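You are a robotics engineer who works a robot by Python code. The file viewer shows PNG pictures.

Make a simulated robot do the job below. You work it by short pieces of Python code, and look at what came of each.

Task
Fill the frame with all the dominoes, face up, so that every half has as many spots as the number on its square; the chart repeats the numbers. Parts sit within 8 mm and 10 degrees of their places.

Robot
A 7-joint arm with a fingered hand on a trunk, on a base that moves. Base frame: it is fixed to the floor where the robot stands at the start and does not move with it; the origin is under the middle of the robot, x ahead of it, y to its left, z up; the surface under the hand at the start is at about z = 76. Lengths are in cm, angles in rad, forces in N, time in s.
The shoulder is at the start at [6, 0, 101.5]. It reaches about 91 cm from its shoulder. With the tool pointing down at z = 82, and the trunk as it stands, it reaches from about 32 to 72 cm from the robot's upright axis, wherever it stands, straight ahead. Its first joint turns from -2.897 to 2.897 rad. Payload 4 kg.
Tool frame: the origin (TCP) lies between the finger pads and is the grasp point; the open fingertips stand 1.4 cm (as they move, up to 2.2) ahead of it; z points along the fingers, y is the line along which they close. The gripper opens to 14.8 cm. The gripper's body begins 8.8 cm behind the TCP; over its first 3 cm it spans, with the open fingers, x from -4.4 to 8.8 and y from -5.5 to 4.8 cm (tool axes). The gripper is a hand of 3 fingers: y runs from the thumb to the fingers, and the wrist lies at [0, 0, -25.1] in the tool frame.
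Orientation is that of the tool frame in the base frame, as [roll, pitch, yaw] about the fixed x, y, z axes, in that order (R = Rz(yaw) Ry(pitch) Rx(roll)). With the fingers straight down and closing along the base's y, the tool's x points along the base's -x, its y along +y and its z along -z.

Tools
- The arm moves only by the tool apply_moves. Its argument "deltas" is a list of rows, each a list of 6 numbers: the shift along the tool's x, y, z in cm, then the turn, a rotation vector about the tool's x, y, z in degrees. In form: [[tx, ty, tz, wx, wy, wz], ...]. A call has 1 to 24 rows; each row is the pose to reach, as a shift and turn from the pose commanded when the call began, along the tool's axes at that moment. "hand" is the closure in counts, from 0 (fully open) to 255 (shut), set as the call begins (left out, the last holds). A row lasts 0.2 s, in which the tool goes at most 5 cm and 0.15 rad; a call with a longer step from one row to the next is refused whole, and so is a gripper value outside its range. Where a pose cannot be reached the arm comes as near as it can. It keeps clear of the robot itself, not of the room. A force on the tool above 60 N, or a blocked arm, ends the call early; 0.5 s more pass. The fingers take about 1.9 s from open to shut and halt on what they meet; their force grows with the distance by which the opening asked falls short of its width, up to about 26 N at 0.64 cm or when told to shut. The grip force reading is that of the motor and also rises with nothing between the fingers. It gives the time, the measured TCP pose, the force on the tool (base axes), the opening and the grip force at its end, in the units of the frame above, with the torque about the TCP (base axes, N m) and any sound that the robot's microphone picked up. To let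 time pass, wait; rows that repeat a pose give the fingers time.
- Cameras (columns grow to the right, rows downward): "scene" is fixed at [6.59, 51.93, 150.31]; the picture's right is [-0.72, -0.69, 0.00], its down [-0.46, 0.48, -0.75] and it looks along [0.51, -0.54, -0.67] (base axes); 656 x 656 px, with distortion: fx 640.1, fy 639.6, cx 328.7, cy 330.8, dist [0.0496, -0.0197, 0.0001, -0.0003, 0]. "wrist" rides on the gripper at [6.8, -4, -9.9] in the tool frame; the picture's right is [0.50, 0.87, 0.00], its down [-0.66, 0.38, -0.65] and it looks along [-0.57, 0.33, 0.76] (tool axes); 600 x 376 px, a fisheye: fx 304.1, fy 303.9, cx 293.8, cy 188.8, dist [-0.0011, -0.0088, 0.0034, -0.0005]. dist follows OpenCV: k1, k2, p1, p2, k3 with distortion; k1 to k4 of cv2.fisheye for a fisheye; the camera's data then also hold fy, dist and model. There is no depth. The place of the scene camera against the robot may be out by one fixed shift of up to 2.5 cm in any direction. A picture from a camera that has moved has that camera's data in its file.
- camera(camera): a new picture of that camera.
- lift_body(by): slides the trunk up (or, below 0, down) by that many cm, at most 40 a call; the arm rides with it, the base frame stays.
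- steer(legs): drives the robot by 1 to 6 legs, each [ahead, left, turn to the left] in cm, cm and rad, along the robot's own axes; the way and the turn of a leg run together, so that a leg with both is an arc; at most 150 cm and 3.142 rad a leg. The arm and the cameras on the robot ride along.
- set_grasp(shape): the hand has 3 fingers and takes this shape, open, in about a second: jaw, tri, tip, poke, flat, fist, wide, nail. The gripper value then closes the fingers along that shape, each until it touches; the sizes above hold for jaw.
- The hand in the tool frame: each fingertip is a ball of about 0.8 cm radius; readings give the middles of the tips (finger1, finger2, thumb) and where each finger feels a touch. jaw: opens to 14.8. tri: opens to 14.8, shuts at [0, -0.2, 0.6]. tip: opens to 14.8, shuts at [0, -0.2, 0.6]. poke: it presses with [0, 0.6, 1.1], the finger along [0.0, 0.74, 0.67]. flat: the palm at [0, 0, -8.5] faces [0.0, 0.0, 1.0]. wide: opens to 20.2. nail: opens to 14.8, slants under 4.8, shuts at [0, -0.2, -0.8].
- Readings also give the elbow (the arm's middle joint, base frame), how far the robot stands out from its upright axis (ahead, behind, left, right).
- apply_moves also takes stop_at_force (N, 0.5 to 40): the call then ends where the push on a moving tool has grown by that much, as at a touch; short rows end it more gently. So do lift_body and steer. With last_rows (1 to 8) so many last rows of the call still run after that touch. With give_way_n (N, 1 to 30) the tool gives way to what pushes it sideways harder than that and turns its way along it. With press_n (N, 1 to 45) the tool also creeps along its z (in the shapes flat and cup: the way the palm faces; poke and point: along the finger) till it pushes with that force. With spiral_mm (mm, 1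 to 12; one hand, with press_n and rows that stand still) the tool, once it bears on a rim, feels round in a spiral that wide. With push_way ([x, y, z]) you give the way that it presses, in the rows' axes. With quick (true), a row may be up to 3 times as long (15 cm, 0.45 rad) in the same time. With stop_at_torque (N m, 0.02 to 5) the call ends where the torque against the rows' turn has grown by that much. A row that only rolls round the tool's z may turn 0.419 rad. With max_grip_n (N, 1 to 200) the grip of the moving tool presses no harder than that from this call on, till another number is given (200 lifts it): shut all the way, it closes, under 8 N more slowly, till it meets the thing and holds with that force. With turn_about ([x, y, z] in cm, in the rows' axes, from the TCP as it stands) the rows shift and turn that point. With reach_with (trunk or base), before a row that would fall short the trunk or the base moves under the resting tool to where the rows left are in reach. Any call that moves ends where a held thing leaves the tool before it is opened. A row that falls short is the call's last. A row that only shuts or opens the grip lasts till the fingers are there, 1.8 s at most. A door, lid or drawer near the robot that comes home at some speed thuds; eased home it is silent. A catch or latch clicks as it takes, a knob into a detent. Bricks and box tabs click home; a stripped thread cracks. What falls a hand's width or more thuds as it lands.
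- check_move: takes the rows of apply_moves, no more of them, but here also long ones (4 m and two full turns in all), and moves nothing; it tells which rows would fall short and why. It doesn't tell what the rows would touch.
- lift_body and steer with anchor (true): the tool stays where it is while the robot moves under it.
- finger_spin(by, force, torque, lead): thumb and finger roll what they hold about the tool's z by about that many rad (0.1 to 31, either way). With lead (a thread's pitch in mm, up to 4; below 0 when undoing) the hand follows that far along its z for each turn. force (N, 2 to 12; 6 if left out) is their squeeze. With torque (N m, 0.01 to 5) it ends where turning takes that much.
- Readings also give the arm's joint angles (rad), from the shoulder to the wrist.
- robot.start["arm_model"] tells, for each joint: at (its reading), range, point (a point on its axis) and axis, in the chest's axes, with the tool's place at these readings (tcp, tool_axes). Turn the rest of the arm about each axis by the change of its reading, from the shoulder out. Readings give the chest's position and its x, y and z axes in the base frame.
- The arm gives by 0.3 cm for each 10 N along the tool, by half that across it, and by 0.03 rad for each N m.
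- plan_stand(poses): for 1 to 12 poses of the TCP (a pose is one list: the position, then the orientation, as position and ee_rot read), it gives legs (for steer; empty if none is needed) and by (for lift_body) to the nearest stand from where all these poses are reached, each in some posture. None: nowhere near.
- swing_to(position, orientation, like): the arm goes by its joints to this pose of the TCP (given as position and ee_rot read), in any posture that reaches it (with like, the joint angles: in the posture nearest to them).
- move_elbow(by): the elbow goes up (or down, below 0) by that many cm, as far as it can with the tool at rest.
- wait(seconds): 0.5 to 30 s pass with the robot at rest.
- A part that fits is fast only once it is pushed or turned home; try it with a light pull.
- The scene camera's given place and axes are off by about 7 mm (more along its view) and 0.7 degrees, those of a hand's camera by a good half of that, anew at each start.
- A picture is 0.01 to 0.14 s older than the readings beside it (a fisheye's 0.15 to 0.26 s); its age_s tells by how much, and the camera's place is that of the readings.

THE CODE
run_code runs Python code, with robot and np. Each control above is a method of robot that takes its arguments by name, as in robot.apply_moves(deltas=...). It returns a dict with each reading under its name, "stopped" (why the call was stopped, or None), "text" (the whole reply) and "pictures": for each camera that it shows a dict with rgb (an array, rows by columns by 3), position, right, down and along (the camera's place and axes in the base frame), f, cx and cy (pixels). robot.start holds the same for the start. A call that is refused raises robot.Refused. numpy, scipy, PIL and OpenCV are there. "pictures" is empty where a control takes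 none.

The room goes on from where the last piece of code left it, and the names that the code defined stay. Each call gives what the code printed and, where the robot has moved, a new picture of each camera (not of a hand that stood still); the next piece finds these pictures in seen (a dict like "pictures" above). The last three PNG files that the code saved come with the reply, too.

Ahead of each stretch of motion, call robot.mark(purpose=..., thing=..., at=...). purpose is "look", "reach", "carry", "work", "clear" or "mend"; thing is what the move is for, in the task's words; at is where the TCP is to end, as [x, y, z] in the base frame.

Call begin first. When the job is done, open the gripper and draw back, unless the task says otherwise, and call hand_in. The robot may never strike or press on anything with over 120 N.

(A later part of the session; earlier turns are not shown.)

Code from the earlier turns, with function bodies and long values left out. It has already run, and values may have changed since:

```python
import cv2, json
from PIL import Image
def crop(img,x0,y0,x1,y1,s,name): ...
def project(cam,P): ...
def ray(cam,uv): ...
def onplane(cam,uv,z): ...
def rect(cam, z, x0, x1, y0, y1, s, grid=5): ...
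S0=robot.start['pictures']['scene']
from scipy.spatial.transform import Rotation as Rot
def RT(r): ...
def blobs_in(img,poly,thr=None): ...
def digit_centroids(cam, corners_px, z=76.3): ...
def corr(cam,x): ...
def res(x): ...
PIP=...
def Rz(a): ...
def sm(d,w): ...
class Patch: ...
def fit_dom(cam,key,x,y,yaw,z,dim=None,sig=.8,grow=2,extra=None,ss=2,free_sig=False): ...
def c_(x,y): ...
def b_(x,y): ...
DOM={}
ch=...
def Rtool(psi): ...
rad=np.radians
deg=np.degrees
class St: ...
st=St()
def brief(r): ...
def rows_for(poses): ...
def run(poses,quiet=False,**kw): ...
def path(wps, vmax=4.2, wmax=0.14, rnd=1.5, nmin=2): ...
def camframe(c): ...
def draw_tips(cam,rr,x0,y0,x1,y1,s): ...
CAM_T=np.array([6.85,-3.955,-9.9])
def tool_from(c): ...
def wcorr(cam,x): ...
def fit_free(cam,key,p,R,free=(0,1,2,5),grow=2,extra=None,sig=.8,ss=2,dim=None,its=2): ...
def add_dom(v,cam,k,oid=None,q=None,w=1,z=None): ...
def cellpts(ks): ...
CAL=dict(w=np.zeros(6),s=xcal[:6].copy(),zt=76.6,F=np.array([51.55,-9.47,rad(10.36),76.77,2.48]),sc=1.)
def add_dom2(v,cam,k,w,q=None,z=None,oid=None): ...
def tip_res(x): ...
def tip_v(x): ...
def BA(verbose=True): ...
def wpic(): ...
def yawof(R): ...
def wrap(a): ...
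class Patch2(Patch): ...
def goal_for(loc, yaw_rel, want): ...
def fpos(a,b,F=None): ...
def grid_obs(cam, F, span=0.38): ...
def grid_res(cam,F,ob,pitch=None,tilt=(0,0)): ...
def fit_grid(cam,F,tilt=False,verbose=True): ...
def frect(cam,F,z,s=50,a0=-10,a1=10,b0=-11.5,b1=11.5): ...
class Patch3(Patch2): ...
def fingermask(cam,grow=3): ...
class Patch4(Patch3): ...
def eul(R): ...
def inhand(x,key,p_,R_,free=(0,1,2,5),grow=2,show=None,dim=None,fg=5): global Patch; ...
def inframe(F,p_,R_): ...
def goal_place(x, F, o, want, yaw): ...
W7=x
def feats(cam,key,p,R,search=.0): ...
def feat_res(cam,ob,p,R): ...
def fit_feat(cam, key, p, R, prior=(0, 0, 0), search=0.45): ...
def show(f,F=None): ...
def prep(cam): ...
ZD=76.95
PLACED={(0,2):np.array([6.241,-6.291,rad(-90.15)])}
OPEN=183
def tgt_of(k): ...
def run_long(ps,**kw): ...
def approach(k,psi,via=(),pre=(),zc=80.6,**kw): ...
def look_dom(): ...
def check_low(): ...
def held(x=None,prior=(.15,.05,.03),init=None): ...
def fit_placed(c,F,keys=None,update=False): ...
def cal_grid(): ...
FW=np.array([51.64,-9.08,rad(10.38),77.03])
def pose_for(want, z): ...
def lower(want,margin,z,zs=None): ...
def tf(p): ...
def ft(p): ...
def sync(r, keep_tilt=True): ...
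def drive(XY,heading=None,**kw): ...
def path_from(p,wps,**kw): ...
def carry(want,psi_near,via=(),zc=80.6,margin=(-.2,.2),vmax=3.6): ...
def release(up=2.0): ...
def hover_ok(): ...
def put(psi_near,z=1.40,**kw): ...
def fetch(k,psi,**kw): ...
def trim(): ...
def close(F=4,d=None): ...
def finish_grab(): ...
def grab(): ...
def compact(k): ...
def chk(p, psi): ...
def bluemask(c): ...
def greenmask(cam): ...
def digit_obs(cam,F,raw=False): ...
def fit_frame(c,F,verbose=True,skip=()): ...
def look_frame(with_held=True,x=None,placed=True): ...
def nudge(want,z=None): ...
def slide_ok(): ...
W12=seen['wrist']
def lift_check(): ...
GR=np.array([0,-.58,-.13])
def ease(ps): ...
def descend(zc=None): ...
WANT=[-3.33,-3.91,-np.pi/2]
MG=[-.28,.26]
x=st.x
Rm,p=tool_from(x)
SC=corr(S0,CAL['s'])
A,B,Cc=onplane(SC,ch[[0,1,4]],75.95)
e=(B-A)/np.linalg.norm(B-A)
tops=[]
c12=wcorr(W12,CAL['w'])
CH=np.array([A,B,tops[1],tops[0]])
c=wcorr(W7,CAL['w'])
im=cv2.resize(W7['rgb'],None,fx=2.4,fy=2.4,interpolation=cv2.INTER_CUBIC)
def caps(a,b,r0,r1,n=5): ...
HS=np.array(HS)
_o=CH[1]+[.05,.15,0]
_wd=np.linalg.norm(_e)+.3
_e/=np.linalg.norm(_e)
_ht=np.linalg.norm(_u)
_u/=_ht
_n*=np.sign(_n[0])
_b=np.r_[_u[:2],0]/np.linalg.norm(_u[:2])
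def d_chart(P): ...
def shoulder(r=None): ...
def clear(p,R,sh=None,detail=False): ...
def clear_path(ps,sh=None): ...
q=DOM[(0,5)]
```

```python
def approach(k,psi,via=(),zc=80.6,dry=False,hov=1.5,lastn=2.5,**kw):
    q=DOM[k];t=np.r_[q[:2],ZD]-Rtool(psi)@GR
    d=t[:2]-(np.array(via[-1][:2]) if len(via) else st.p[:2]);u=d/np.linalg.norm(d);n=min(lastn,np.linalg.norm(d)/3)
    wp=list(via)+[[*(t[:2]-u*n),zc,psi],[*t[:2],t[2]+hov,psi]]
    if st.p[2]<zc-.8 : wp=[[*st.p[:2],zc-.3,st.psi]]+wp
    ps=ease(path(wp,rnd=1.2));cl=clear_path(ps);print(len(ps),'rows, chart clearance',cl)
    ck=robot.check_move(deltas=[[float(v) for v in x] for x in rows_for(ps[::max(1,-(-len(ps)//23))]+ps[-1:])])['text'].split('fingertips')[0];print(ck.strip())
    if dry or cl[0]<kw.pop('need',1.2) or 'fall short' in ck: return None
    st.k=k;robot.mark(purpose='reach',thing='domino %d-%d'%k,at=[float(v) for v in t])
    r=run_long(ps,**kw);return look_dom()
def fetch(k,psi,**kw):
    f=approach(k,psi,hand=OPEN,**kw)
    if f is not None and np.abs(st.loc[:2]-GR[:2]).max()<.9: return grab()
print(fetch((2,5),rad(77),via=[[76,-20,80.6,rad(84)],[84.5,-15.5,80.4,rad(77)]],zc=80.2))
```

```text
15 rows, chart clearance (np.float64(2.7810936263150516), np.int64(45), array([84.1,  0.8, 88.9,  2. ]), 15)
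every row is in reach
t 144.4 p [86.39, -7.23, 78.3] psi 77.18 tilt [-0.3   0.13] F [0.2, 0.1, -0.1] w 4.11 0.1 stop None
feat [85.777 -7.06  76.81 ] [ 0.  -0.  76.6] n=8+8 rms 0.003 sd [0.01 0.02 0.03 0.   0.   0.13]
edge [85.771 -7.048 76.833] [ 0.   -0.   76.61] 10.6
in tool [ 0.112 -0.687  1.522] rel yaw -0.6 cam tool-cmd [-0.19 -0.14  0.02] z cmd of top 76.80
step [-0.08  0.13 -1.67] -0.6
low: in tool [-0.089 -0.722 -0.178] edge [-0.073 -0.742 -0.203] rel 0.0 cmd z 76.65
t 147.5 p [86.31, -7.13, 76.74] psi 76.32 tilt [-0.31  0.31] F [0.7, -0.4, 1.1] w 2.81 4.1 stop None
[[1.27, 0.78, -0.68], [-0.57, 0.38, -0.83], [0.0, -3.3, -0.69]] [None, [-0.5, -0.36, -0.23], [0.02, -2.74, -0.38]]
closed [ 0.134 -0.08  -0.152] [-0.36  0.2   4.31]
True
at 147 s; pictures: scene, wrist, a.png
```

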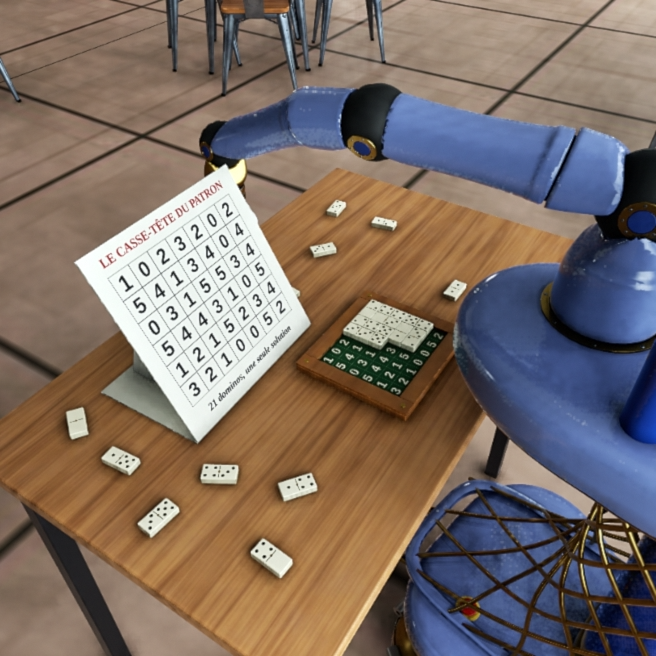

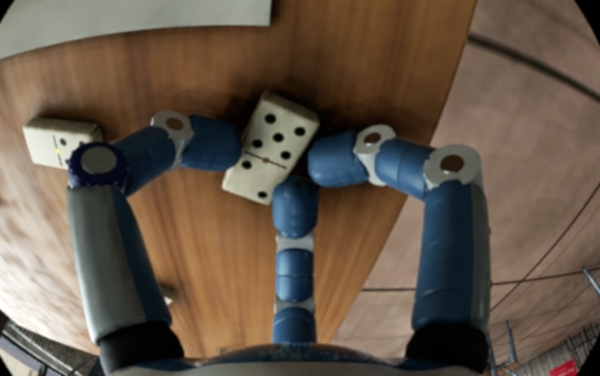

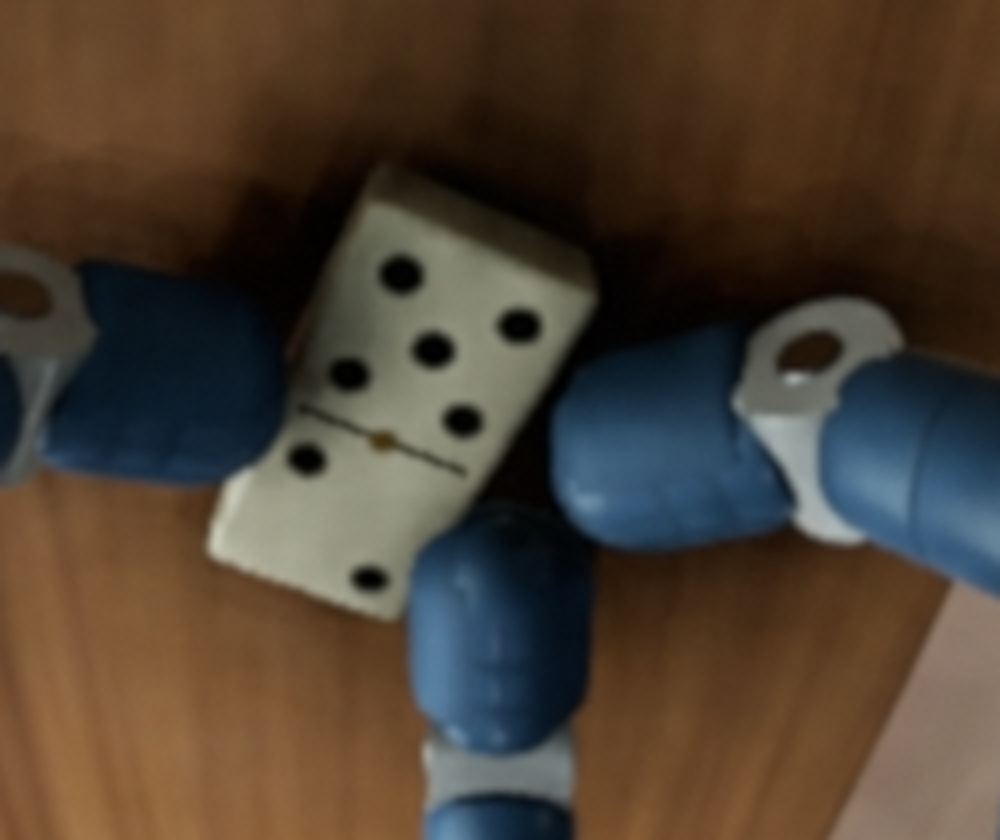

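```python
GR=np.array([0,-.58,-.1])
robot.mark(purpose='mend',thing='domino 2-5',at=[85.8,-7.1,76.75])
a=st.p.copy();t=a+st.R@np.array([0,-.55,-.14])
r=run([(a+(t-a)*s_,st.R) for s_ in(.05,.4,.85,1,1)],hand=178);print(r['fingertips'],r.get('touch'))
def check_low():
    x=wpic();c=wcorr(x,CAL['w']);Rm,p=tool_from(x)
    f=fit_feat(c,st.k,p+Rm@GR,st.f['R'],(.15,0,0),search=.6)
    o=inhand(x,st.k,f['p'],f['R'],fg=3);f=fit_feat(c,st.k,o[0],o[1],(.035,0,0),search=0)
    st.loc=Rm.T@(f['p']-p);st.rel=wrap(yawof(f['R'])-yawof(Rm));st.f=f;print('low: in tool',st.loc.round(3),'edge',o[2].round(3),'rel %.1f'%deg(st.rel),'cmd z %.2f'%st.p[2]);return st.loc
loc=check_low()
```

```text
t 149.0 p [85.88, -6.95, 76.79] psi 76.32 tilt [-0.26  0.3 ] F [-0.9, 0.0, 0.6] w 4.68 0.2 stop None
[[2.53, 1.49, -0.75], [-2.7, 1.46, -0.79], [-0.05, -3.06, -0.81]] None
low: in tool [-0.083 -0.582 -0.129] edge [-0.078 -0.592 -0.137] rel -4.2 cmd z 76.84
at 149 s; pictures: scene, wrist
```

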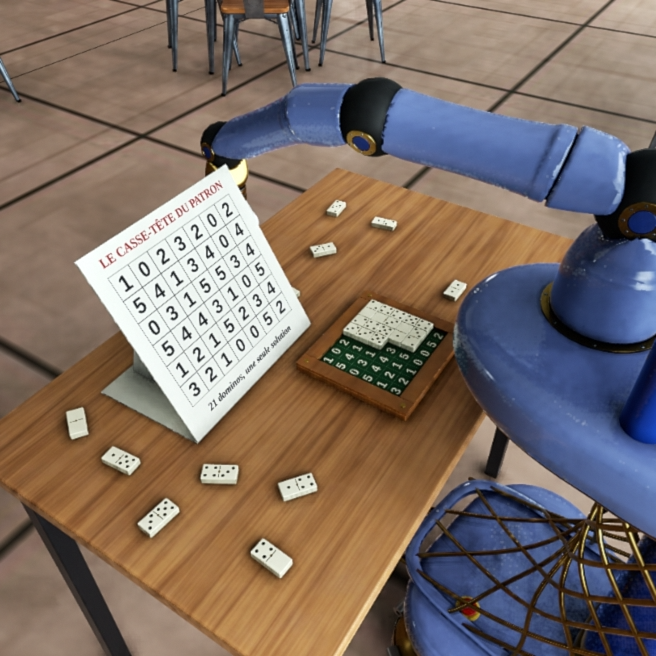

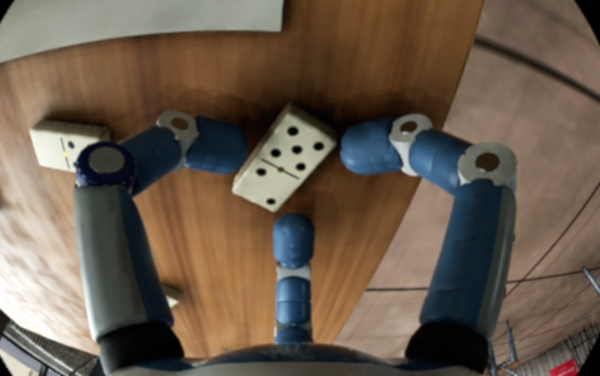

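```python
def finish_grab(F=4):
    e=st.loc-GR;dy=wrap(2*st.rel)/2
    if abs(e[2])>.045 or abs(e[1])>.1 or abs(dy)>rad(2):
        want=st.loc-e*[.5,.8,.8 if abs(e[2])>.045 else 0];tg,psi=goal_for(st.loc,dy,want);st.loc=want
        r=run([(tg,Rtool(psi))]*5,hand=255,max_grip_n=F,quiet=True)
    else: r=run([(st.p.copy(),st.R)],hand=255,max_grip_n=F,quiet=True)
    if r['grasp_force']<F*.6: r=robot.wait(seconds=.5);st.last=r
    brief(r);print(r['fingertips'],r.get('touch'))
    x=wpic();c=wcorr(x,CAL['w']);Rm,p=tool_from(x)
    f=fit_feat(c,st.k,p+Rm@[0,-.75,st.loc[2]],st.f['R'],(.06,0,0));st.hl=Rm.T@(f['p']-p);st.hR=Rm.T@f['R'];print('closed',st.hl.round(3),eul(Rtool(0)@st.hR));crop(x['rgb'],170,50,420,260,4,'a.png')
    return r['grasp_force']>2.4 and -.23<st.hl[2]<-.04 and r['fingertips'][2][1]>-2.8
print(finish_grab())
```

```text
t 150.5 p [85.75, -6.97, 76.89] psi 72.02 tilt [-0.25  0.26] F [0.0, 0.6, 1.0] w 2.77 4.1 stop None
[[1.6, 1.01, -0.87], [-1.44, 1.0, -0.89], [0.03, -2.52, -0.86]] [[1.36, 0.36, -0.06], [-1.29, 0.4, -0.13], [0.03, -1.98, -0.22]]
closed [-0.087 -0.767 -0.088] [-0.2   0.22 -3.1 ]
True
at 150 s; pictures: scene, wrist, a.png
```

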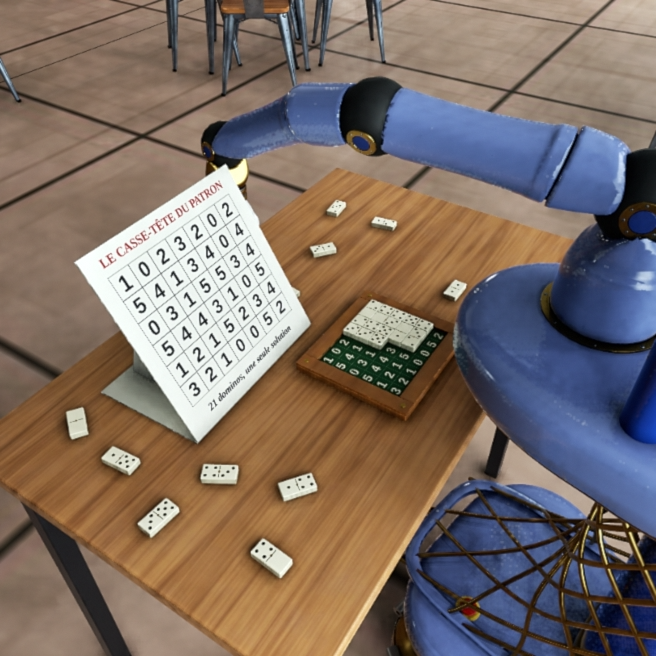

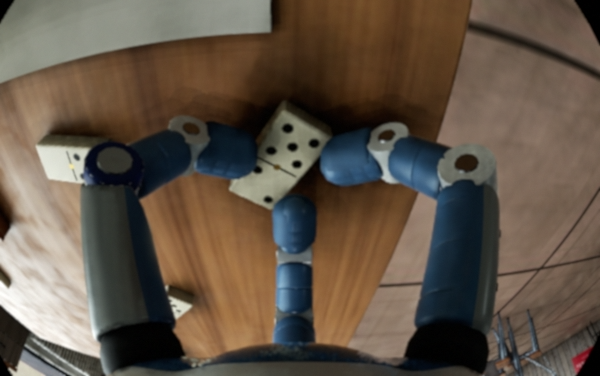

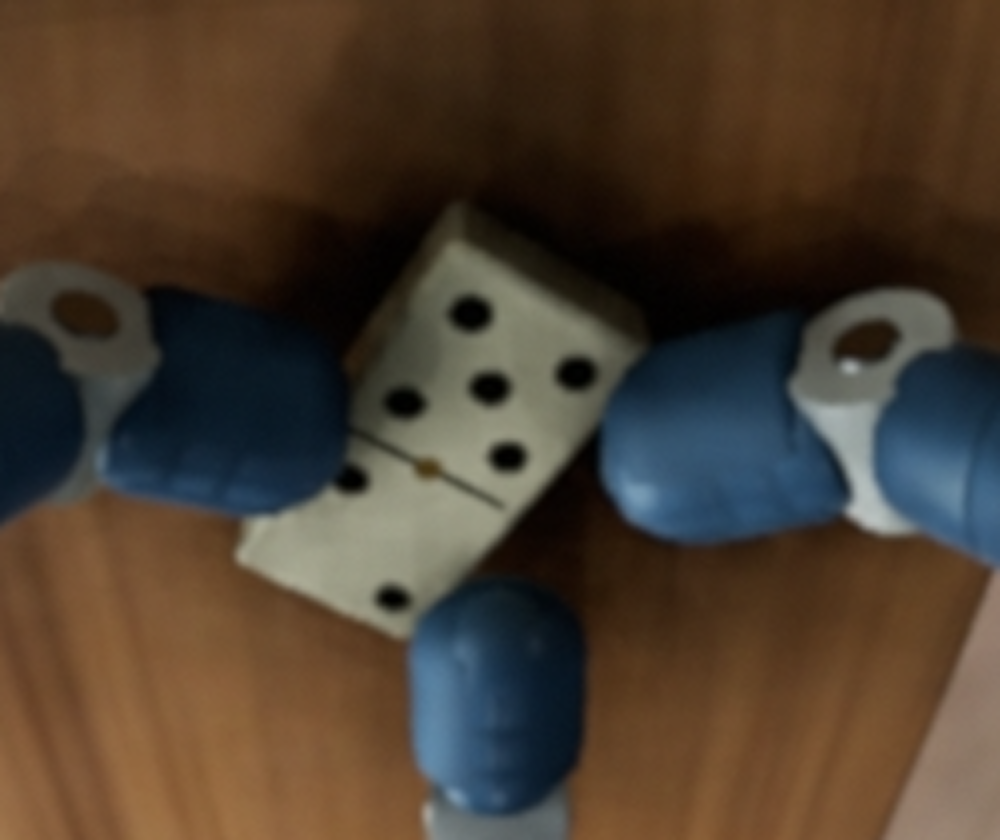

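```python
for S_ in[(20.7,-8.8),(21.5,-8.8),(17,-10),(16,-12)]:
    sh=np.r_[ft(S_),111.4];print('shoulder',S_,'axis base',(sh[:2]-[6,0]).round(1))
    for k,pp,pl in[((2,5),None,100.4),((3,5),96,10.4),((0,0),-23.7,100.4),((0,0),156.3,-79.6),((1,5),195.7,190.4),((1,5),15.7,10.4),((1,2),200.4,10.4),((1,2),20.4,190.4),((0,5),3.9,190.4),((1,1),100,10.4),((1,3),243.6,10.4),((2,2),108,10.4)]:
        t=compact(k);p=np.r_[fpos(t[0]-.25,t[1],FW),78.3]-Rtool(rad(pl))@[0,-.8,0];cp=p+Rtool(rad(pl))@CAM_T-sh+[6,0,0];o_=''
        if pp is not None:
            g=np.r_[DOM[k][:2],ZD]-Rtool(rad(pp))@GR;o_='pick %.1f chart %.1f'%(np.linalg.norm((g-sh)[:2]),min(clear(g,Rtool(rad(pp)),sh),clear(g+[0,0,1.5],Rtool(rad(pp)),sh)))
        print('  ',k,pp,pl,'place %.1f'%np.linalg.norm((p-sh)[:2]),'cam',cp[:2].round(1),o_)
```

```text
shoulder (20.7, -8.8) axis base [15.9 -4.9]
   (2, 5) None 100.4 place 28.1 cam [26.6 -5.3] 
   (3, 5) 96 10.4 place 28.1 cam [39.5 -0.6] pick 50.5 chart 5.4
   (0, 0) -23.7 100.4 place 25.7 cam [25.7 -0.6] pick 64.5 chart 0.9
   (0, 0) 156.3 -79.6 place 24.3 cam [ 34.4 -13. ] pick 65.5 chart 1.2
   (1, 5) 195.7 190.4 place 33.3 cam [33.  -0.9] pick 56.8 chart 1.8
   (1, 5) 15.7 10.4 place 33.4 cam [45.3  7.8] pick 56.3 chart 2.6
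   (1, 2) 200.4 10.4 place 34.2 cam [46.2  3. ] pick 63.2 chart 28.4
   (1, 2) 20.4 190.4 place 33.9 cam [33.8 -5.6] pick 64.1 chart 27.5
   (0, 5) 3.9 190.4 place 28.5 cam [28.2 -1.8] pick 53.0 chart 0.7
   (1, 1) 100 10.4 place 25.0 cam [36.7  1.3] pick 39.8 chart 20.6
   (1, 3) 243.6 10.4 place 23.9 cam [35.9  6. ] pick 59.0 chart 12.8
   (2, 2) 108 10.4 place 24.3 cam [36.3  3.7] pick 72.8 chart 21.9
shoulder (21.5, -8.8) axis base [16.7 -4.8]
   (2, 5) None 100.4 place 27.4 cam [25.8 -5.5] 
   (3, 5) 96 10.4 place 27.4 cam [38.7 -0.8] pick 49.9 chart 5.4
   (0, 0) -23.7 100.4 place 25.0 cam [24.9 -0.8] pick 63.7 chart 0.9
   (0, 0) 156.3 -79.6 place 23.5 cam [ 33.6 -13.1] pick 64.8 chart 1.3
   (1, 5) 195.7 190.4 place 32.5 cam [32.2 -1.1] pick 56.1 chart 1.8
   (1, 5) 15.7 10.4 place 32.6 cam [44.5  7.6] pick 55.6 chart 2.6
   (1, 2) 200.4 10.4 place 33.4 cam [45.4  2.9] pick 62.6 chart 28.4
   (1, 2) 20.4 190.4 place 33.1 cam [33.  -5.8] pick 63.5 chart 27.5
   (0, 5) 3.9 190.4 place 27.7 cam [27.5 -1.9] pick 52.2 chart 0.7
   (1, 1) 100 10.4 place 24.2 cam [35.9  1.2] pick 39.3 chart 20.6
   (1, 3) 243.6 10.4 place 23.1 cam [35.1  5.9] pick 58.3 chart 12.8
   (2, 2) 108 10.4 place 23.5 cam [35.5  3.5] pick 72.2 chart 21.8
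shoulder (17, -10) axis base [12.5 -6.8]
   (2, 5) None 100.4 place 30.6 cam [30.  -3.5] 
   (3, 5) 96 10.4 place 31.2 cam [42.9  1.2] pick 54.1 chart 5.4
   (0, 0) -23.7 100.4 place 28.6 cam [29.1  1.2] pick 68.3 chart 0.7
   (0, 0) 156.3 -79.6 place 27.1 cam [ 37.8 -11.1] pick 69.3 chart 1.2
   (1, 5) 195.7 190.4 place 36.9 cam [36.4  0.9] pick 60.6 chart 1.8
   (1, 5) 15.7 10.4 place 37.0 cam [48.7  9.6] pick 60.1 chart 2.6
   (1, 2) 200.4 10.4 place 37.6 cam [49.6  4.9] pick 65.2 chart 28.3
   (1, 2) 20.4 190.4 place 37.3 cam [37.3 -3.8] pick 66.1 chart 27.5
   (0, 5) 3.9 190.4 place 32.1 cam [31.7  0.1] pick 56.3 chart 0.7
   (1, 1) 100 10.4 place 28.2 cam [40.2  3.2] pick 41.4 chart 20.6
   (1, 3) 243.6 10.4 place 27.4 cam [39.3  7.9] pick 61.8 chart 12.8
   (2, 2) 108 10.4 place 27.7 cam [39.7  5.5] pick 75.2 chart 22.8
shoulder (16, -12) axis base [11.9 -8.9]
   (2, 5) None 100.4 place 30.6 cam [30.6 -1.3] 
   (3, 5) 96 10.4 place 31.6 cam [43.6  3.4] pick 56.1 chart 5.4
   (0, 0) -23.7 100.4 place 29.0 cam [29.7  3.4] pick 70.1 chart 0.7
   (0, 0) 156.3 -79.6 place 27.4 cam [38.4 -9. ] pick 71.1 chart 1.1
   (1, 5) 195.7 190.4 place 37.9 cam [37.   3.1] pick 62.5 chart 1.8
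   (1, 5) 15.7 10.4 place 37.9 cam [49.4 11.8] pick 61.9 chart 2.6
   (1, 2) 200.4 10.4 place 38.2 cam [50.2  7. ] pick 64.8 chart 28.9
   (1, 2) 20.4 190.4 place 38.1 cam [37.9 -1.6] pick 65.6 chart 27.5
   (0, 5) 3.9 190.4 place 33.1 cam [32.3  2.2] pick 56.8 chart 0.7
   (1, 1) 100 10.4 place 28.7 cam [40.8  5.3] pick 40.8 chart 20.6
   (1, 3) 243.6 10.4 place 28.3 cam [39.9 10. ] pick 61.9 chart 12.8
   (2, 2) 108 10.4 place 28.4 cam [40.3  7.7] pick 75.0 chart 23.5
at 150 s; pictures: none, as the robot has not moved
```

```python
def coarse(c,F,rng=1.0):
    prep(c);Y=cv2.GaussianBlur(c['Y'],(0,0),.8);cl=cv2.morphologyEx(Y,cv2.MORPH_CLOSE,cv2.getStructuringElement(cv2.MORPH_ELLIPSE,(19,19)))
    d=(np.clip(1-Y/(cl+1e-3),0,1)*c['fm']*(~greenmask(c))*(cl>.25*np.percentile(cl,97))).astype(np.float32)
    P=np.array([np.r_[q[:2]+Rz(q[2])[:2,:2]@[sg*1.2+i*.619,j*.619],1.1] for k,q in PLACED.items() if k!=st.k for sg,n in zip((-1,1),k) for i,j in PIP[n]])@Rz(F[2]).T+[F[0],F[1],F[3]]
    g=np.arange(-rng,rng+.01,.06);A,B=np.meshgrid(g,g,indexing='ij');off=np.stack([A.ravel(),B.ravel(),0*A.ravel()],1)
    uv=project(c,P[None]+off[:,None]).astype(np.float32);sc_=cv2.remap(d,uv[...,0],uv[...,1],cv2.INTER_LINEAR).sum(1)
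    F=np.array(F[:4],float);F[:2]+=off[sc_.argmax(),:2];print('coarse',off[sc_.argmax(),:2].round(2),'%.1f'%sc_.max(),'%.1f'%np.median(sc_));return F
def carry_with_base(S_,psi_near,via=(),zh=80.2):
    want=[WANT[0]+MG[0],WANT[1]+MG[1],WANT[2]]
    psi=st.psi+wrap(FW[2]+want[2]-yawof(st.R@st.hR));per=np.pi if st.k[0]==st.k[1] else 2*np.pi;psi+=per*np.round((psi_near-psi)/per)
    st.hl=st.hl*[1,1,0]+[0,-.03,-.11];t=np.r_[fpos(want[0],want[1],FW),zh]-Rtool(psi)@st.hl*[1,1,0]
    robot.mark(purpose='carry',thing='domino %d-%d'%st.k,at=[float(t[0]),float(t[1]),78.4])
    shift=ft(S_)-shoulder()[:2];pre=[];a=st.p;wp=list(via)+[[*(t[:2]-shift),zh,psi]]
    if st.p[2]<78.5: pre=[(st.p+[0,0,.1],st.R),(st.p+[0,0,.6],st.R)];a=pre[-1][0];wp=[[*st.p[:2],79.6,st.psi]]+wp
    ps=pre+path_from(a,wp,vmax=3.6,wmax=.145,rnd=1.0);cl=clear_path(ps);print(len(ps),cl,'shift',shift)
    if cl[0]<.5: return False
    r=run_long(ps);print(r['fingertips'],r.get('touch'))
    if sum(x is not None for x in (r.get('touch') or []))<2: return False
    h=np.array(r['chest axes'])[:2,:2];d=h@shift
    r=robot.steer(legs=[[float(d[0]),float(d[1]),0.]]);print(r['text']);sync(r)
    FW[:]=coarse(wcorr(wpic(),CAL['w']),FW);look_frame();return True
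WANT=[-5.80,-6.30,np.pi/2];MG=[-.2,.26]
carry_with_base((20.9,-8.8),rad(100),via=[[84.3,-15.5,80.4,st.psi],[76,-22,80.6,rad(82)]])
```

```text
18 (np.float64(2.2941451098442145), np.int64(48), array([ 80.6,  -8.1, 104.4,   3.7]), 1) shift [-1.77478778 14.73342119]
t 154.6 p [49.34, -30.58, 80.34] psi 103.30 tilt [-0.59  0.1 ] F [0.2, 0.3, 0.1] w 2.56 4.1 stop None
[[1.48, 1.05, -0.93], [-1.44, 1.0, -0.89], [0.03, -2.52, -0.86]] [[1.29, 0.36, -0.18], [-1.29, 0.42, -0.09], [-0.36, -2.01, 0.01]]
time_s: 156.2
position: [47.44, -16.05, 80.33]
ee_rot: [-3.134, -0.004, 1.803]
contact_force: [0.8, 0.2, -0.6]
torque: [0.01, -0.01, 0.0]
grip_width: 2.56
grasp_force: 4.6
shape: nail
fingertips: [[1.48, 1.05, -0.93], [-1.44, 1.0, -0.89], [0.03, -2.52, -0.86]]
touch: [[1.18, 0.4, -0.07], [-1.29, 0.42, -0.13], [-0.38, -1.97, 0.07]]
joint angles: [0.361, 0.586, -0.052, 2.478, 0.314, 0.089, -0.948]
elbow: [42.49, -13.0, 137.27]
trunk travel left (down, up): [-54.8, 4.2]
robot x, y, heading: [16.01, -5.27, 0.003]
stands out: [37.0, 34.9, 32.4, 30.5]
chest position: [16.15, -5.03, 111.31]
chest axes: [[1.0, 0.0039, -0.0002], [-0.0039, 1.0, 0.0006], [0.0002, -0.0006, 1.0]]
coarse [-0.16 -0.1 ] 24.8 4.3
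frame [51.541 -9.29  77.024] yaw 10.30 lines 170 digits 11 pips 26 med 0.45
held: in tool [-0.044 -0.784 -0.079] rel [-4.38  0.38 -1.07] n=6+6 rms 0.003 sd [0.02 0.02 0.04 0.72 0.38 0.17]
held in frame [-5.904 -5.955  3.311] [-3.89  0.16 91.9 ] mid [-5.867 -5.955]
   (0, 2) [ 6.17 -6.24] yaw -90.6 moved [-0.03  0.01] -0.3 n=2+1 rms 0.004
   (4, 4) [ 2.59 -7.44] yaw -180.0 moved [-0.03  0.01] 0.0 n=9+8 rms 0.006
   (0, 3) [ 2.6  -5.06] yaw 179.8 moved [-0.02 -0.  ] -0.2 n=2+4 rms 0.004
   (2, 4) [ 5.07 -2.43] yaw 179.2 moved [0.04 0.24] -0.8 n=2+0 rms 0.031
   (3, 3) [ 5.01 -0.22] yaw 0.1 moved [-0.02  0.06] 0.1 n=4+4 rms 0.004
   (5, 5) [ 1.42 -1.47] yaw -90.1 moved [0.01 0.  ] -0.1 n=6+3 rms 0.026
   (4, 5) [-2.19 -7.44] yaw 0.1 moved [-0.02  0.01] 0.0 n=5+4 rms 0.006
at 156 s; pictures: scene, wrist, a.png
```

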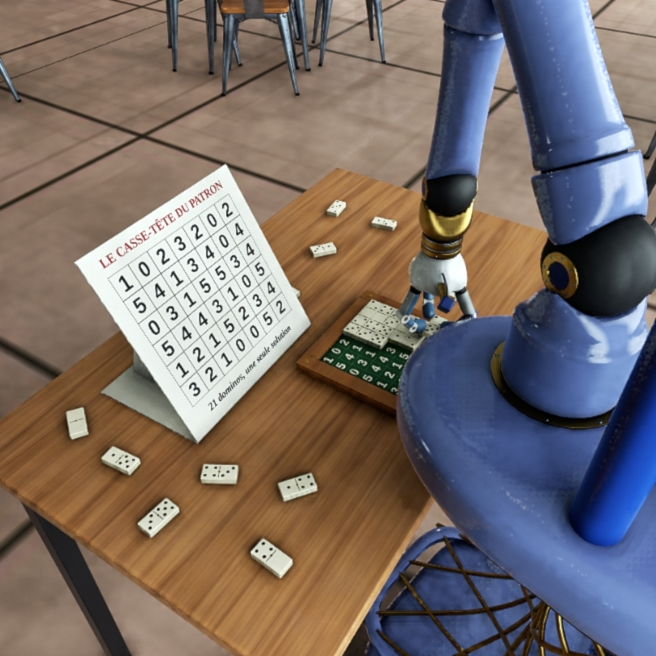

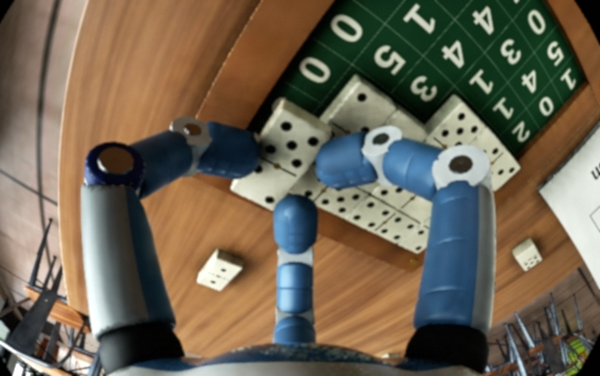

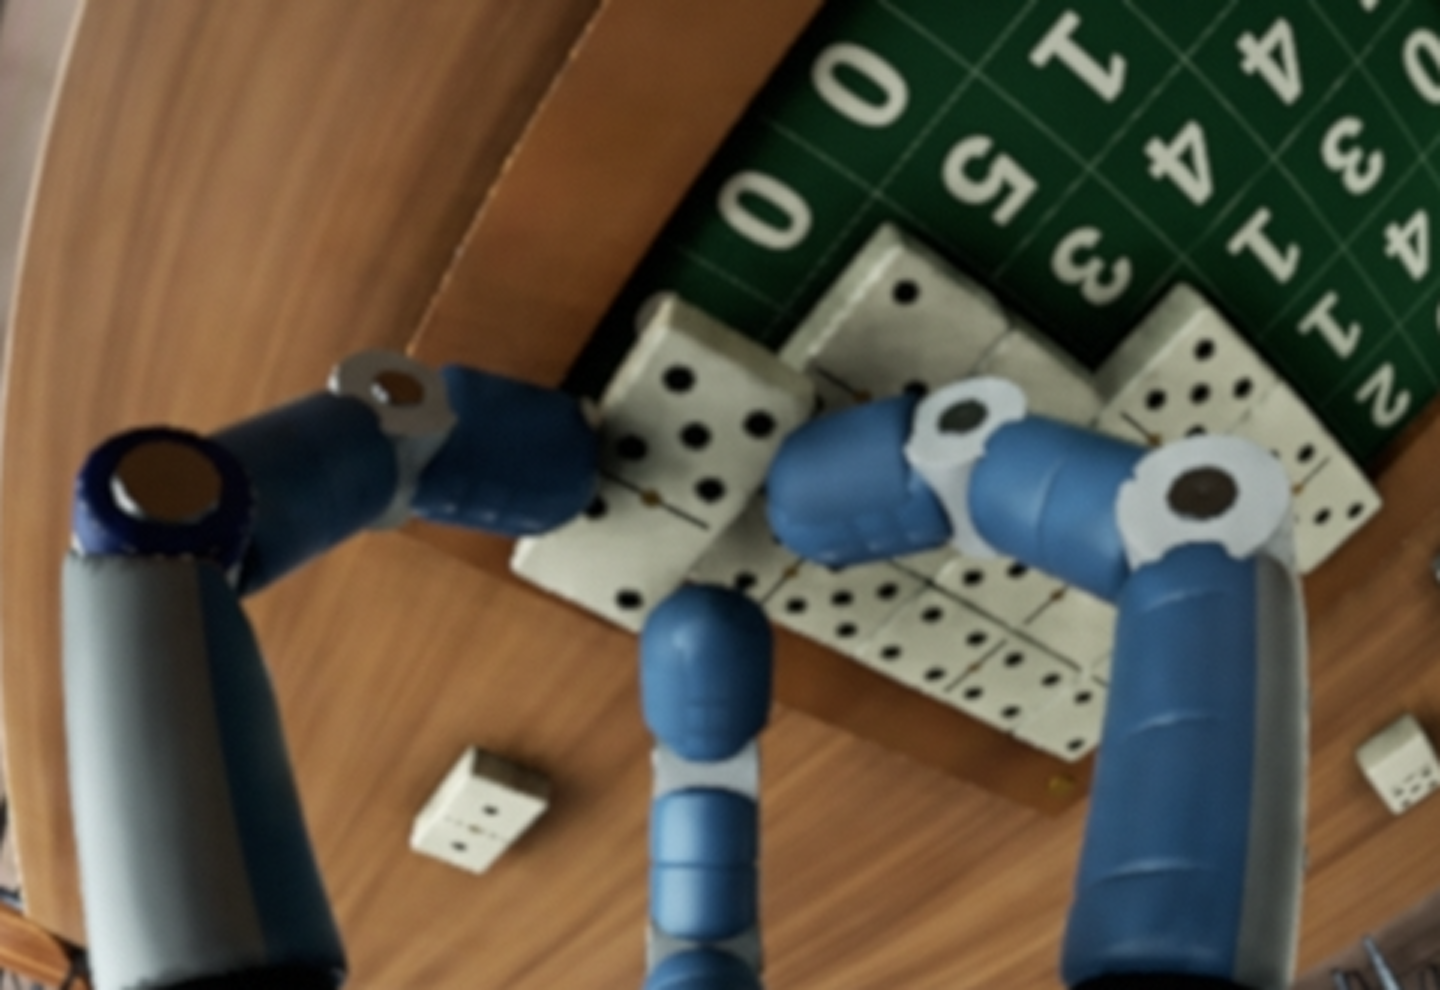

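```python
def anchor():
    for k in PLACED:
        cq=compact(k);e=PLACED[k][:2]-cq[:2];PLACED[k]=np.r_[cq[:2]+np.where(abs(e)<.07,e*.25,e),PLACED[k][2] if abs(wrap(2*PLACED[k][2]))>rad(1.5) else np.pi/2*np.round(PLACED[k][2]/(np.pi/2))]
anchor();look_frame(x=st.x,placed=False)
def lower(want,margin,z,zs=None):
    zs=zs or z+.04
    w0=[want[0]+margin[0],want[1]+margin[1],want[2]];p0_,psi=pose_for(w0,zs);p1_,_=pose_for(want,z);Rg=Rtool(psi);a=st.p.copy();h=a[2]-p0_[2]
    print('step',(p0_-a).round(2),(p1_-p0_).round(2),'%.1f'%deg(psi-st.psi))
    ps=[np.r_[p0_[:2],a[2]-.12*h]]+([np.r_[p0_[:2],p0_[2]+1.05]] if h>1.5 else [])+[np.r_[p0_[:2],p0_[2]+.55],p0_+[0,0,.12],p0_*.75+p1_*.25,p0_*.15+p1_*.85,p1_,p1_]
    r=run([(q,Rg) for q in ps]);print(r['fingertips'],r.get('touch'));look_frame(placed=False)
WANT=[-5.98,-6.32,np.pi/2];MG=[-.04,.3]
lower(WANT,MG,1.40,1.45)
if slide_ok(): print(release())
```

```text
frame [51.542 -9.29  77.022] yaw 10.30 lines 170 digits 11 pips 26 med 0.51
held: in tool [-0.044 -0.784 -0.08 ] rel [-4.38  0.38 -1.07] n=6+6 rms 0.003 sd [0.02 0.02 0.04 0.72 0.38 0.17]
held in frame [-5.905 -5.955  3.314] [-3.88  0.16 91.9 ] mid [-5.868 -5.955]
step [-0.13 -0.12 -1.86] [ 0.09 -0.29 -0.05] -1.9
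t 157.9 p [47.51, -16.36, 78.32] psi 101.36 tilt [-0.36  0.16] F [0.1, 3.1, 0.3] w 2.52 3.9 stop None
[[1.72, 0.95, -0.82], [-1.55, 1.02, -0.73], [0.03, -2.52, -0.86]] [[1.5, 0.36, 0.03], [-1.34, 0.39, -0.15], [-0.21, -1.95, 0.01]]
frame [51.51  -9.269 77.142] yaw 10.44 lines 159 digits 10 pips 29 med 0.42
held: in tool [ 0.038 -0.776 -0.048] rel [-1.64 -1.61 -0.66] n=6+7 rms 0.004 sd [0.02 0.03 0.06 0.67 0.45 0.16]
held in frame [-6.011 -6.25   1.374] [-1.09 -1.87 90.38] mid [-6.001 -6.232]
frame [51.504 -9.222 77.106] yaw 10.33 lines 149 digits 11 pips 33 med 0.29
   (0, 2) [ 6.21 -6.27] yaw -90.2 moved [-0.02  0.01] 0.1 n=3+4 rms 0.003
   (4, 4) [ 2.62 -7.47] yaw 179.9 moved [-0.01  0.  ] -0.1 n=9+8 rms 0.003
   (0, 3) [ 2.63 -5.07] yaw 179.9 moved [-0.01  0.  ] -0.1 n=3+4 rms 0.002
   (3, 3) [ 5.01 -0.21] yaw -0.9 moved [-0.03  0.07] -0.9 n=4+6 rms 0.012
   (5, 5) [ 1.44 -1.47] yaw -90.1 moved [0.   0.01] -0.1 n=5+4 rms 0.002
   (4, 5) [-2.16 -7.47] yaw 0.0 moved [-0.  0.] 0.0 n=10+8 rms 0.003
   (2, 3) [-3.37 -3.87] yaw -90.1 moved [-0.    0.01] 0.4 n=2+4 rms 0.002
   (2, 5) [-6.01 -6.26] yaw 89.5 moved [-0.01 -0.03] -0.9 n=8+8 rms 0.002
check [-6.02  -6.247  1.121] [ 0.27 -0.35 89.52] n=8+8 rms 0.002 sd [0.02 0.02 0.05 0.55 0.49 0.16]
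True
at 160 s; pictures: scene, wrist, a.png, b.png
```

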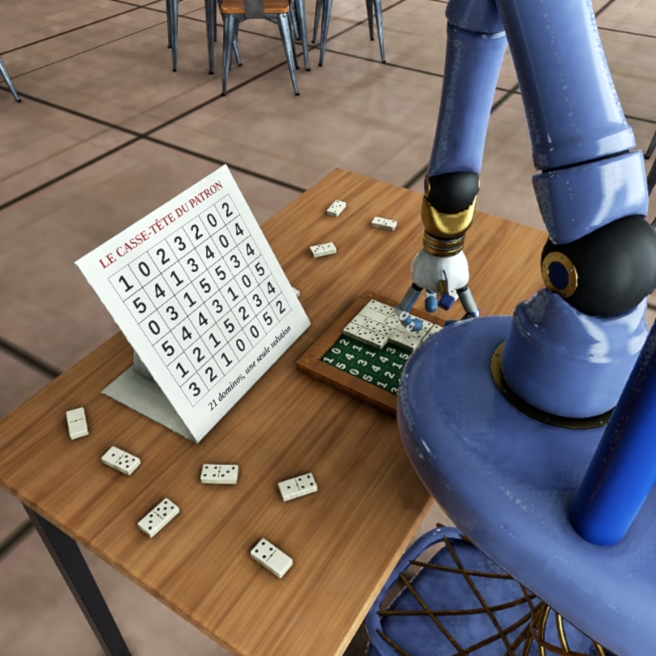

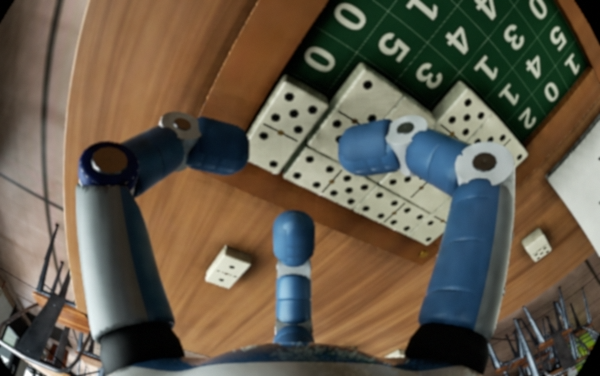

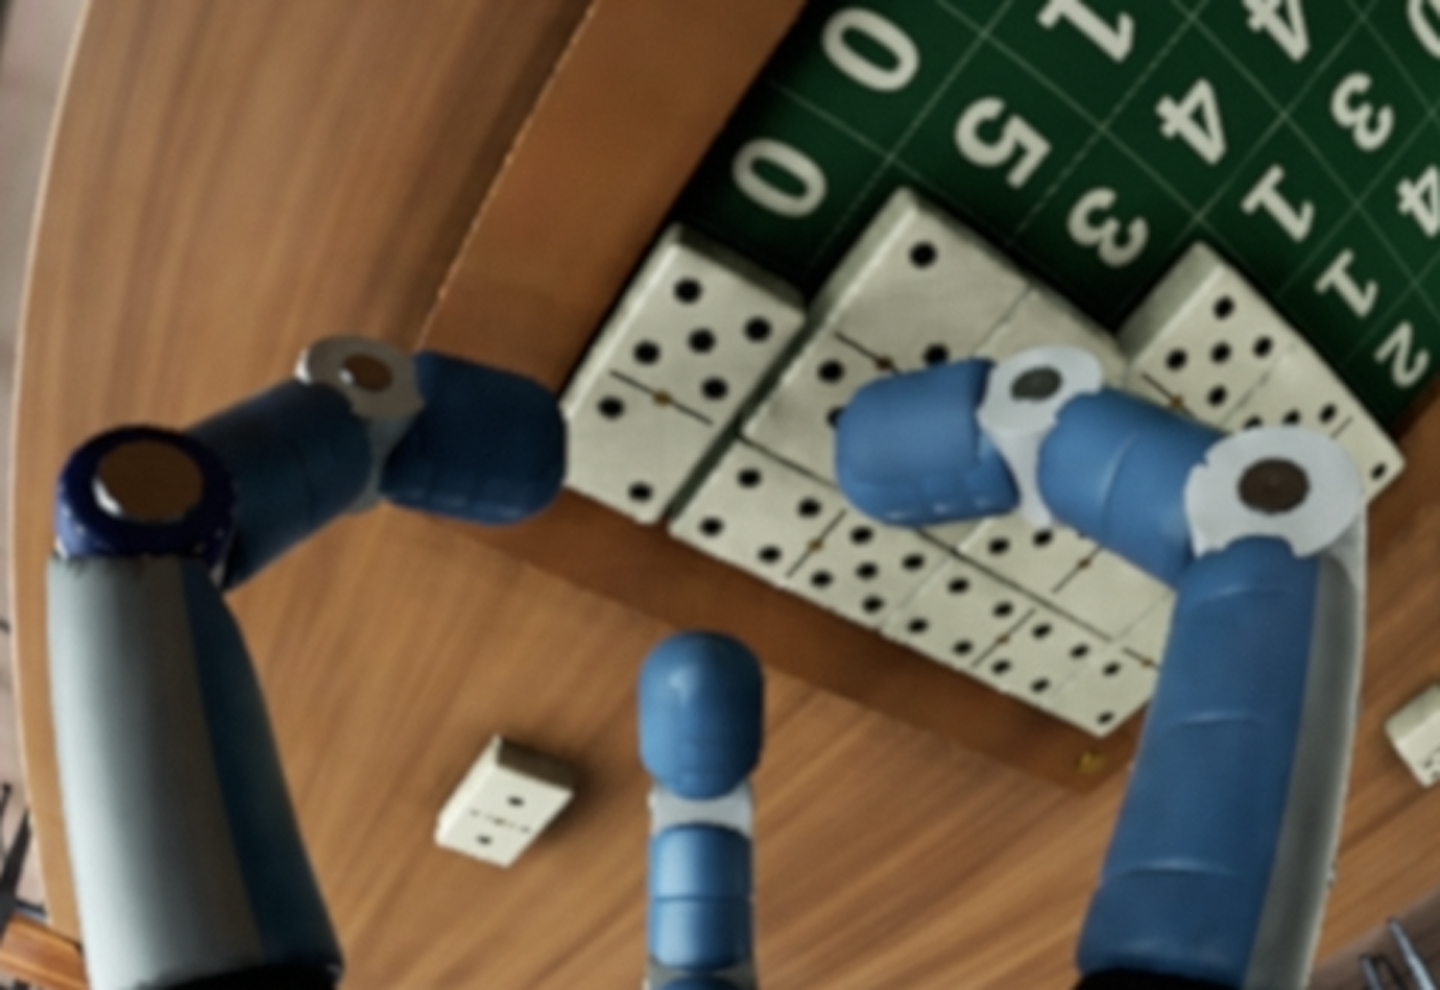

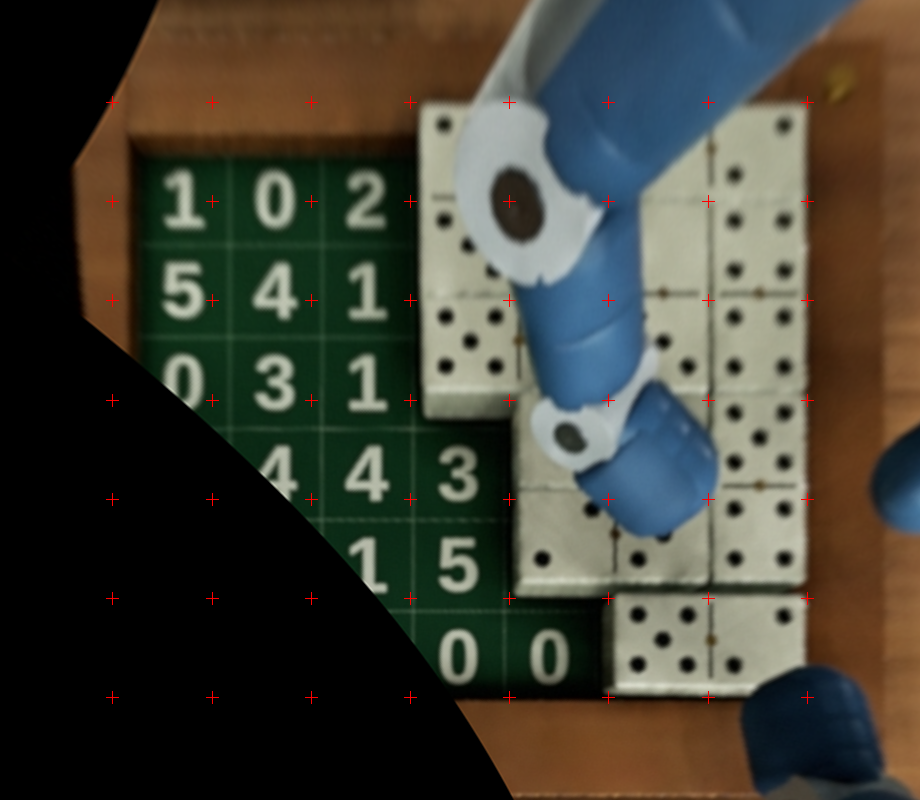

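```python
anchor();PLACED[(2,5)]=np.array([-6.01,-6.27,rad(89.6)])
def good3():
    t=st.last.get('touch') or [None];return all(x is not None for x in t) and st.last['fingertips'][2][1]>-2.66 and st.hl[2]<-.08
ok=fetch((3,5),DOM[(3,5)][2]+np.pi,via=[[53,-4,80.6,rad(99)]]);print(ok)
WANT=[-2.11,-.32,np.pi];MG=[-.28,.27]
if ok and (good3() or lift_check()):
    print(put(rad(10),via=[[52.5,5,80.6,rad(35)]]))
```

```text
17 rows, chart clearance (np.float64(4.287054503370619), np.int64(19), array([56.2, 24.8, 82.2,  1. ]), 13)
every row is in reach
t 163.5 p [53.37, 34.88, 78.42] psi 95.86 tilt [-0.37 -0.1 ] F [0.1, 0.1, 0.3] w 4.08 0.1 stop None
feat [52.719 34.459 76.853] [ -0.     0.   -84.49] n=9+8 rms 0.003 sd [0.01 0.01 0.03 0.   0.   0.12]
edge [52.699 34.498 76.919] [ -0.     0.   -84.72] 14.6
in tool [-0.092 -0.624  1.543] rel yaw 179.5 cam tool-cmd [ 0.06 -0.07  0.06] z cmd of top 76.81
step [-0.03 -0.1  -1.66] -0.5
low: in tool [ 0.061 -0.527 -0.231] edge [ 0.087 -0.538 -0.266] rel -180.0 cmd z 76.69
t 166.3 p [53.29, 34.64, 76.72] psi 95.40 tilt [-0.44  0.07] F [-0.5, 1.0, 1.6] w 2.75 4.5 stop None
[[1.69, 1.1, -0.78], [-1.58, 1.05, -0.8], [0.04, -2.44, -0.79]] [[1.41, 0.4, -0.18], [-1.19, 0.5, -0.12], [-0.29, -2.03, -0.21]]
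closed [-0.054 -0.766 -0.101] [  0.42  -0.16 176.98]
True
20 rows, psi 13.4
t 170.6 p [49.45, -10.35, 79.39] psi 13.58 tilt [-0.59  0.01] F [0.2, -0.5, 0.4] w 2.55 4.1 stop None
[[1.75, 1.06, -0.86], [-1.35, 0.88, -0.87], [0.04, -2.44, -0.79]] [[1.46, 0.37, -0.11], [-1.22, 0.35, -0.1], [-0.12, -2.12, -0.01]]
frame [51.479 -9.176 76.991] yaw 10.43 lines 95 digits 5 pips 38 med 0.24
held: in tool [ 0.052 -0.838 -0.12 ] rel [  3.69  -1.12 179.7 ] n=8+7 rms 0.003 sd [0.02 0.02 0.04 0.45 0.36 0.14]
held in frame [-2.079  0.01   2.576] [   3.56   -1.73 -177.2 ] mid [-2.094 -0.025]
   (0, 2) [ 6.26 -6.3 ] yaw -90.1 moved [ 0.02 -0.02] 0.2 n=3+8 rms 0.002
   (4, 4) [ 2.64 -7.48] yaw 179.3 moved [ 0. -0.] -0.7 n=3+5 rms 0.009
   (0, 3) [ 2.65 -5.08] yaw 179.9 moved [ 0.01 -0.01] -0.1 n=2+8 rms 0.002
   (2, 4) [ 5.05 -2.68] yaw 179.9 moved [ 0.01 -0.  ] -0.1 n=7+8 rms 0.002
   (3, 3) [ 5.05 -0.24] yaw -0.0 moved [0.01 0.04] -0.0 n=5+8 rms 0.001
   (5, 5) [ 1.44 -1.47] yaw -89.9 moved [0. 0.] 0.1 n=10+8 rms 0.004
   (4, 5) [-2.15 -7.48] yaw -0.1 moved [ 0.01 -0.  ] -0.1 n=8+8 rms 0.004
   (2, 3) [-3.37 -3.87] yaw -90.2 moved [-0.01  0.01] 0.3 n=3+6 rms 0.004
   (2, 5) [-6.01 -6.25] yaw 89.5 moved [-0.    0.02] -0.1 n=3+8 rms 0.003
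step [-0.33 -0.08 -1.13] [ 0.32 -0.21 -0.05] -2.8
t 172.1 p [49.48, -10.61, 78.22] psi 10.66 tilt [-0.72  0.13] F [-1.2, 3.4, 0.8] w 2.61 4.2 stop None
[[1.61, 1.05, -0.97], [-1.35, 0.88, -0.87], [0.04, -2.66, -0.65]] [[1.25, 0.31, -0.26], [-1.17, 0.31, -0.12], [-0.15, -2.08, -0.01]]
frame [51.297 -9.18  77.028] yaw 10.47 lines 89 digits 4 pips 38 med 0.37
held: in tool [ 0.06  -0.88  -0.132] rel [  4.    -1.17 179.67] n=8+7 rms 0.011 sd [0.02 0.02 0.04 0.46 0.36 0.14]
held in frame [-2.096 -0.205  1.412] [   3.77   -1.58 -179.96] mid [-2.111 -0.241]
frame [51.545 -9.274 77.189] yaw 10.30 lines 98 digits 5 pips 42 med 0.23
   (0, 2) [ 6.26 -6.31] yaw -90.2 moved [ 0.02 -0.03] 0.0 n=3+8 rms 0.002
   (4, 4) [ 2.65 -7.5 ] yaw 179.8 moved [ 0.01 -0.02] -0.2 n=5+5 rms 0.004
   (0, 3) [ 2.64 -5.11] yaw -179.7 moved [ 0.   -0.03] 0.3 n=3+8 rms 0.043
   (2, 4) [ 5.05 -2.68] yaw 179.9 moved [ 0.01 -0.  ] -0.1 n=6+8 rms 0.001
   (3, 3) [ 5.05 -0.24] yaw -0.2 moved [0.01 0.04] -0.2 n=3+4 rms 0.002
   (5, 5) [ 1.44 -1.47] yaw -90.0 moved [0. 0.] -0.0 n=10+8 rms 0.002
   (4, 5) [-2.16 -7.48] yaw -0.1 moved [ 0. -0.] -0.1 n=8+8 rms 0.005
   (2, 3) [-3.37 -3.87] yaw -90.1 moved [-0.01  0.01] 0.4 n=5+8 rms 0.002
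   (2, 5) [-6.   -6.25] yaw 89.7 moved [0.01 0.02] 0.1 n=6+8 rms 0.004
   (3, 5) [-2.18 -0.27] yaw 180.0 moved [-0.07 -0.03] -0.1 n=8+8 rms 0.002
check [-2.178 -0.275  1.097] [   0.33    0.13 -179.99] n=8+8 rms 0.002 sd [0.04 0.02 0.07 0.56 0.59 0.16]
True
at 174 s; pictures: scene, wrist, a.png, b.png
```

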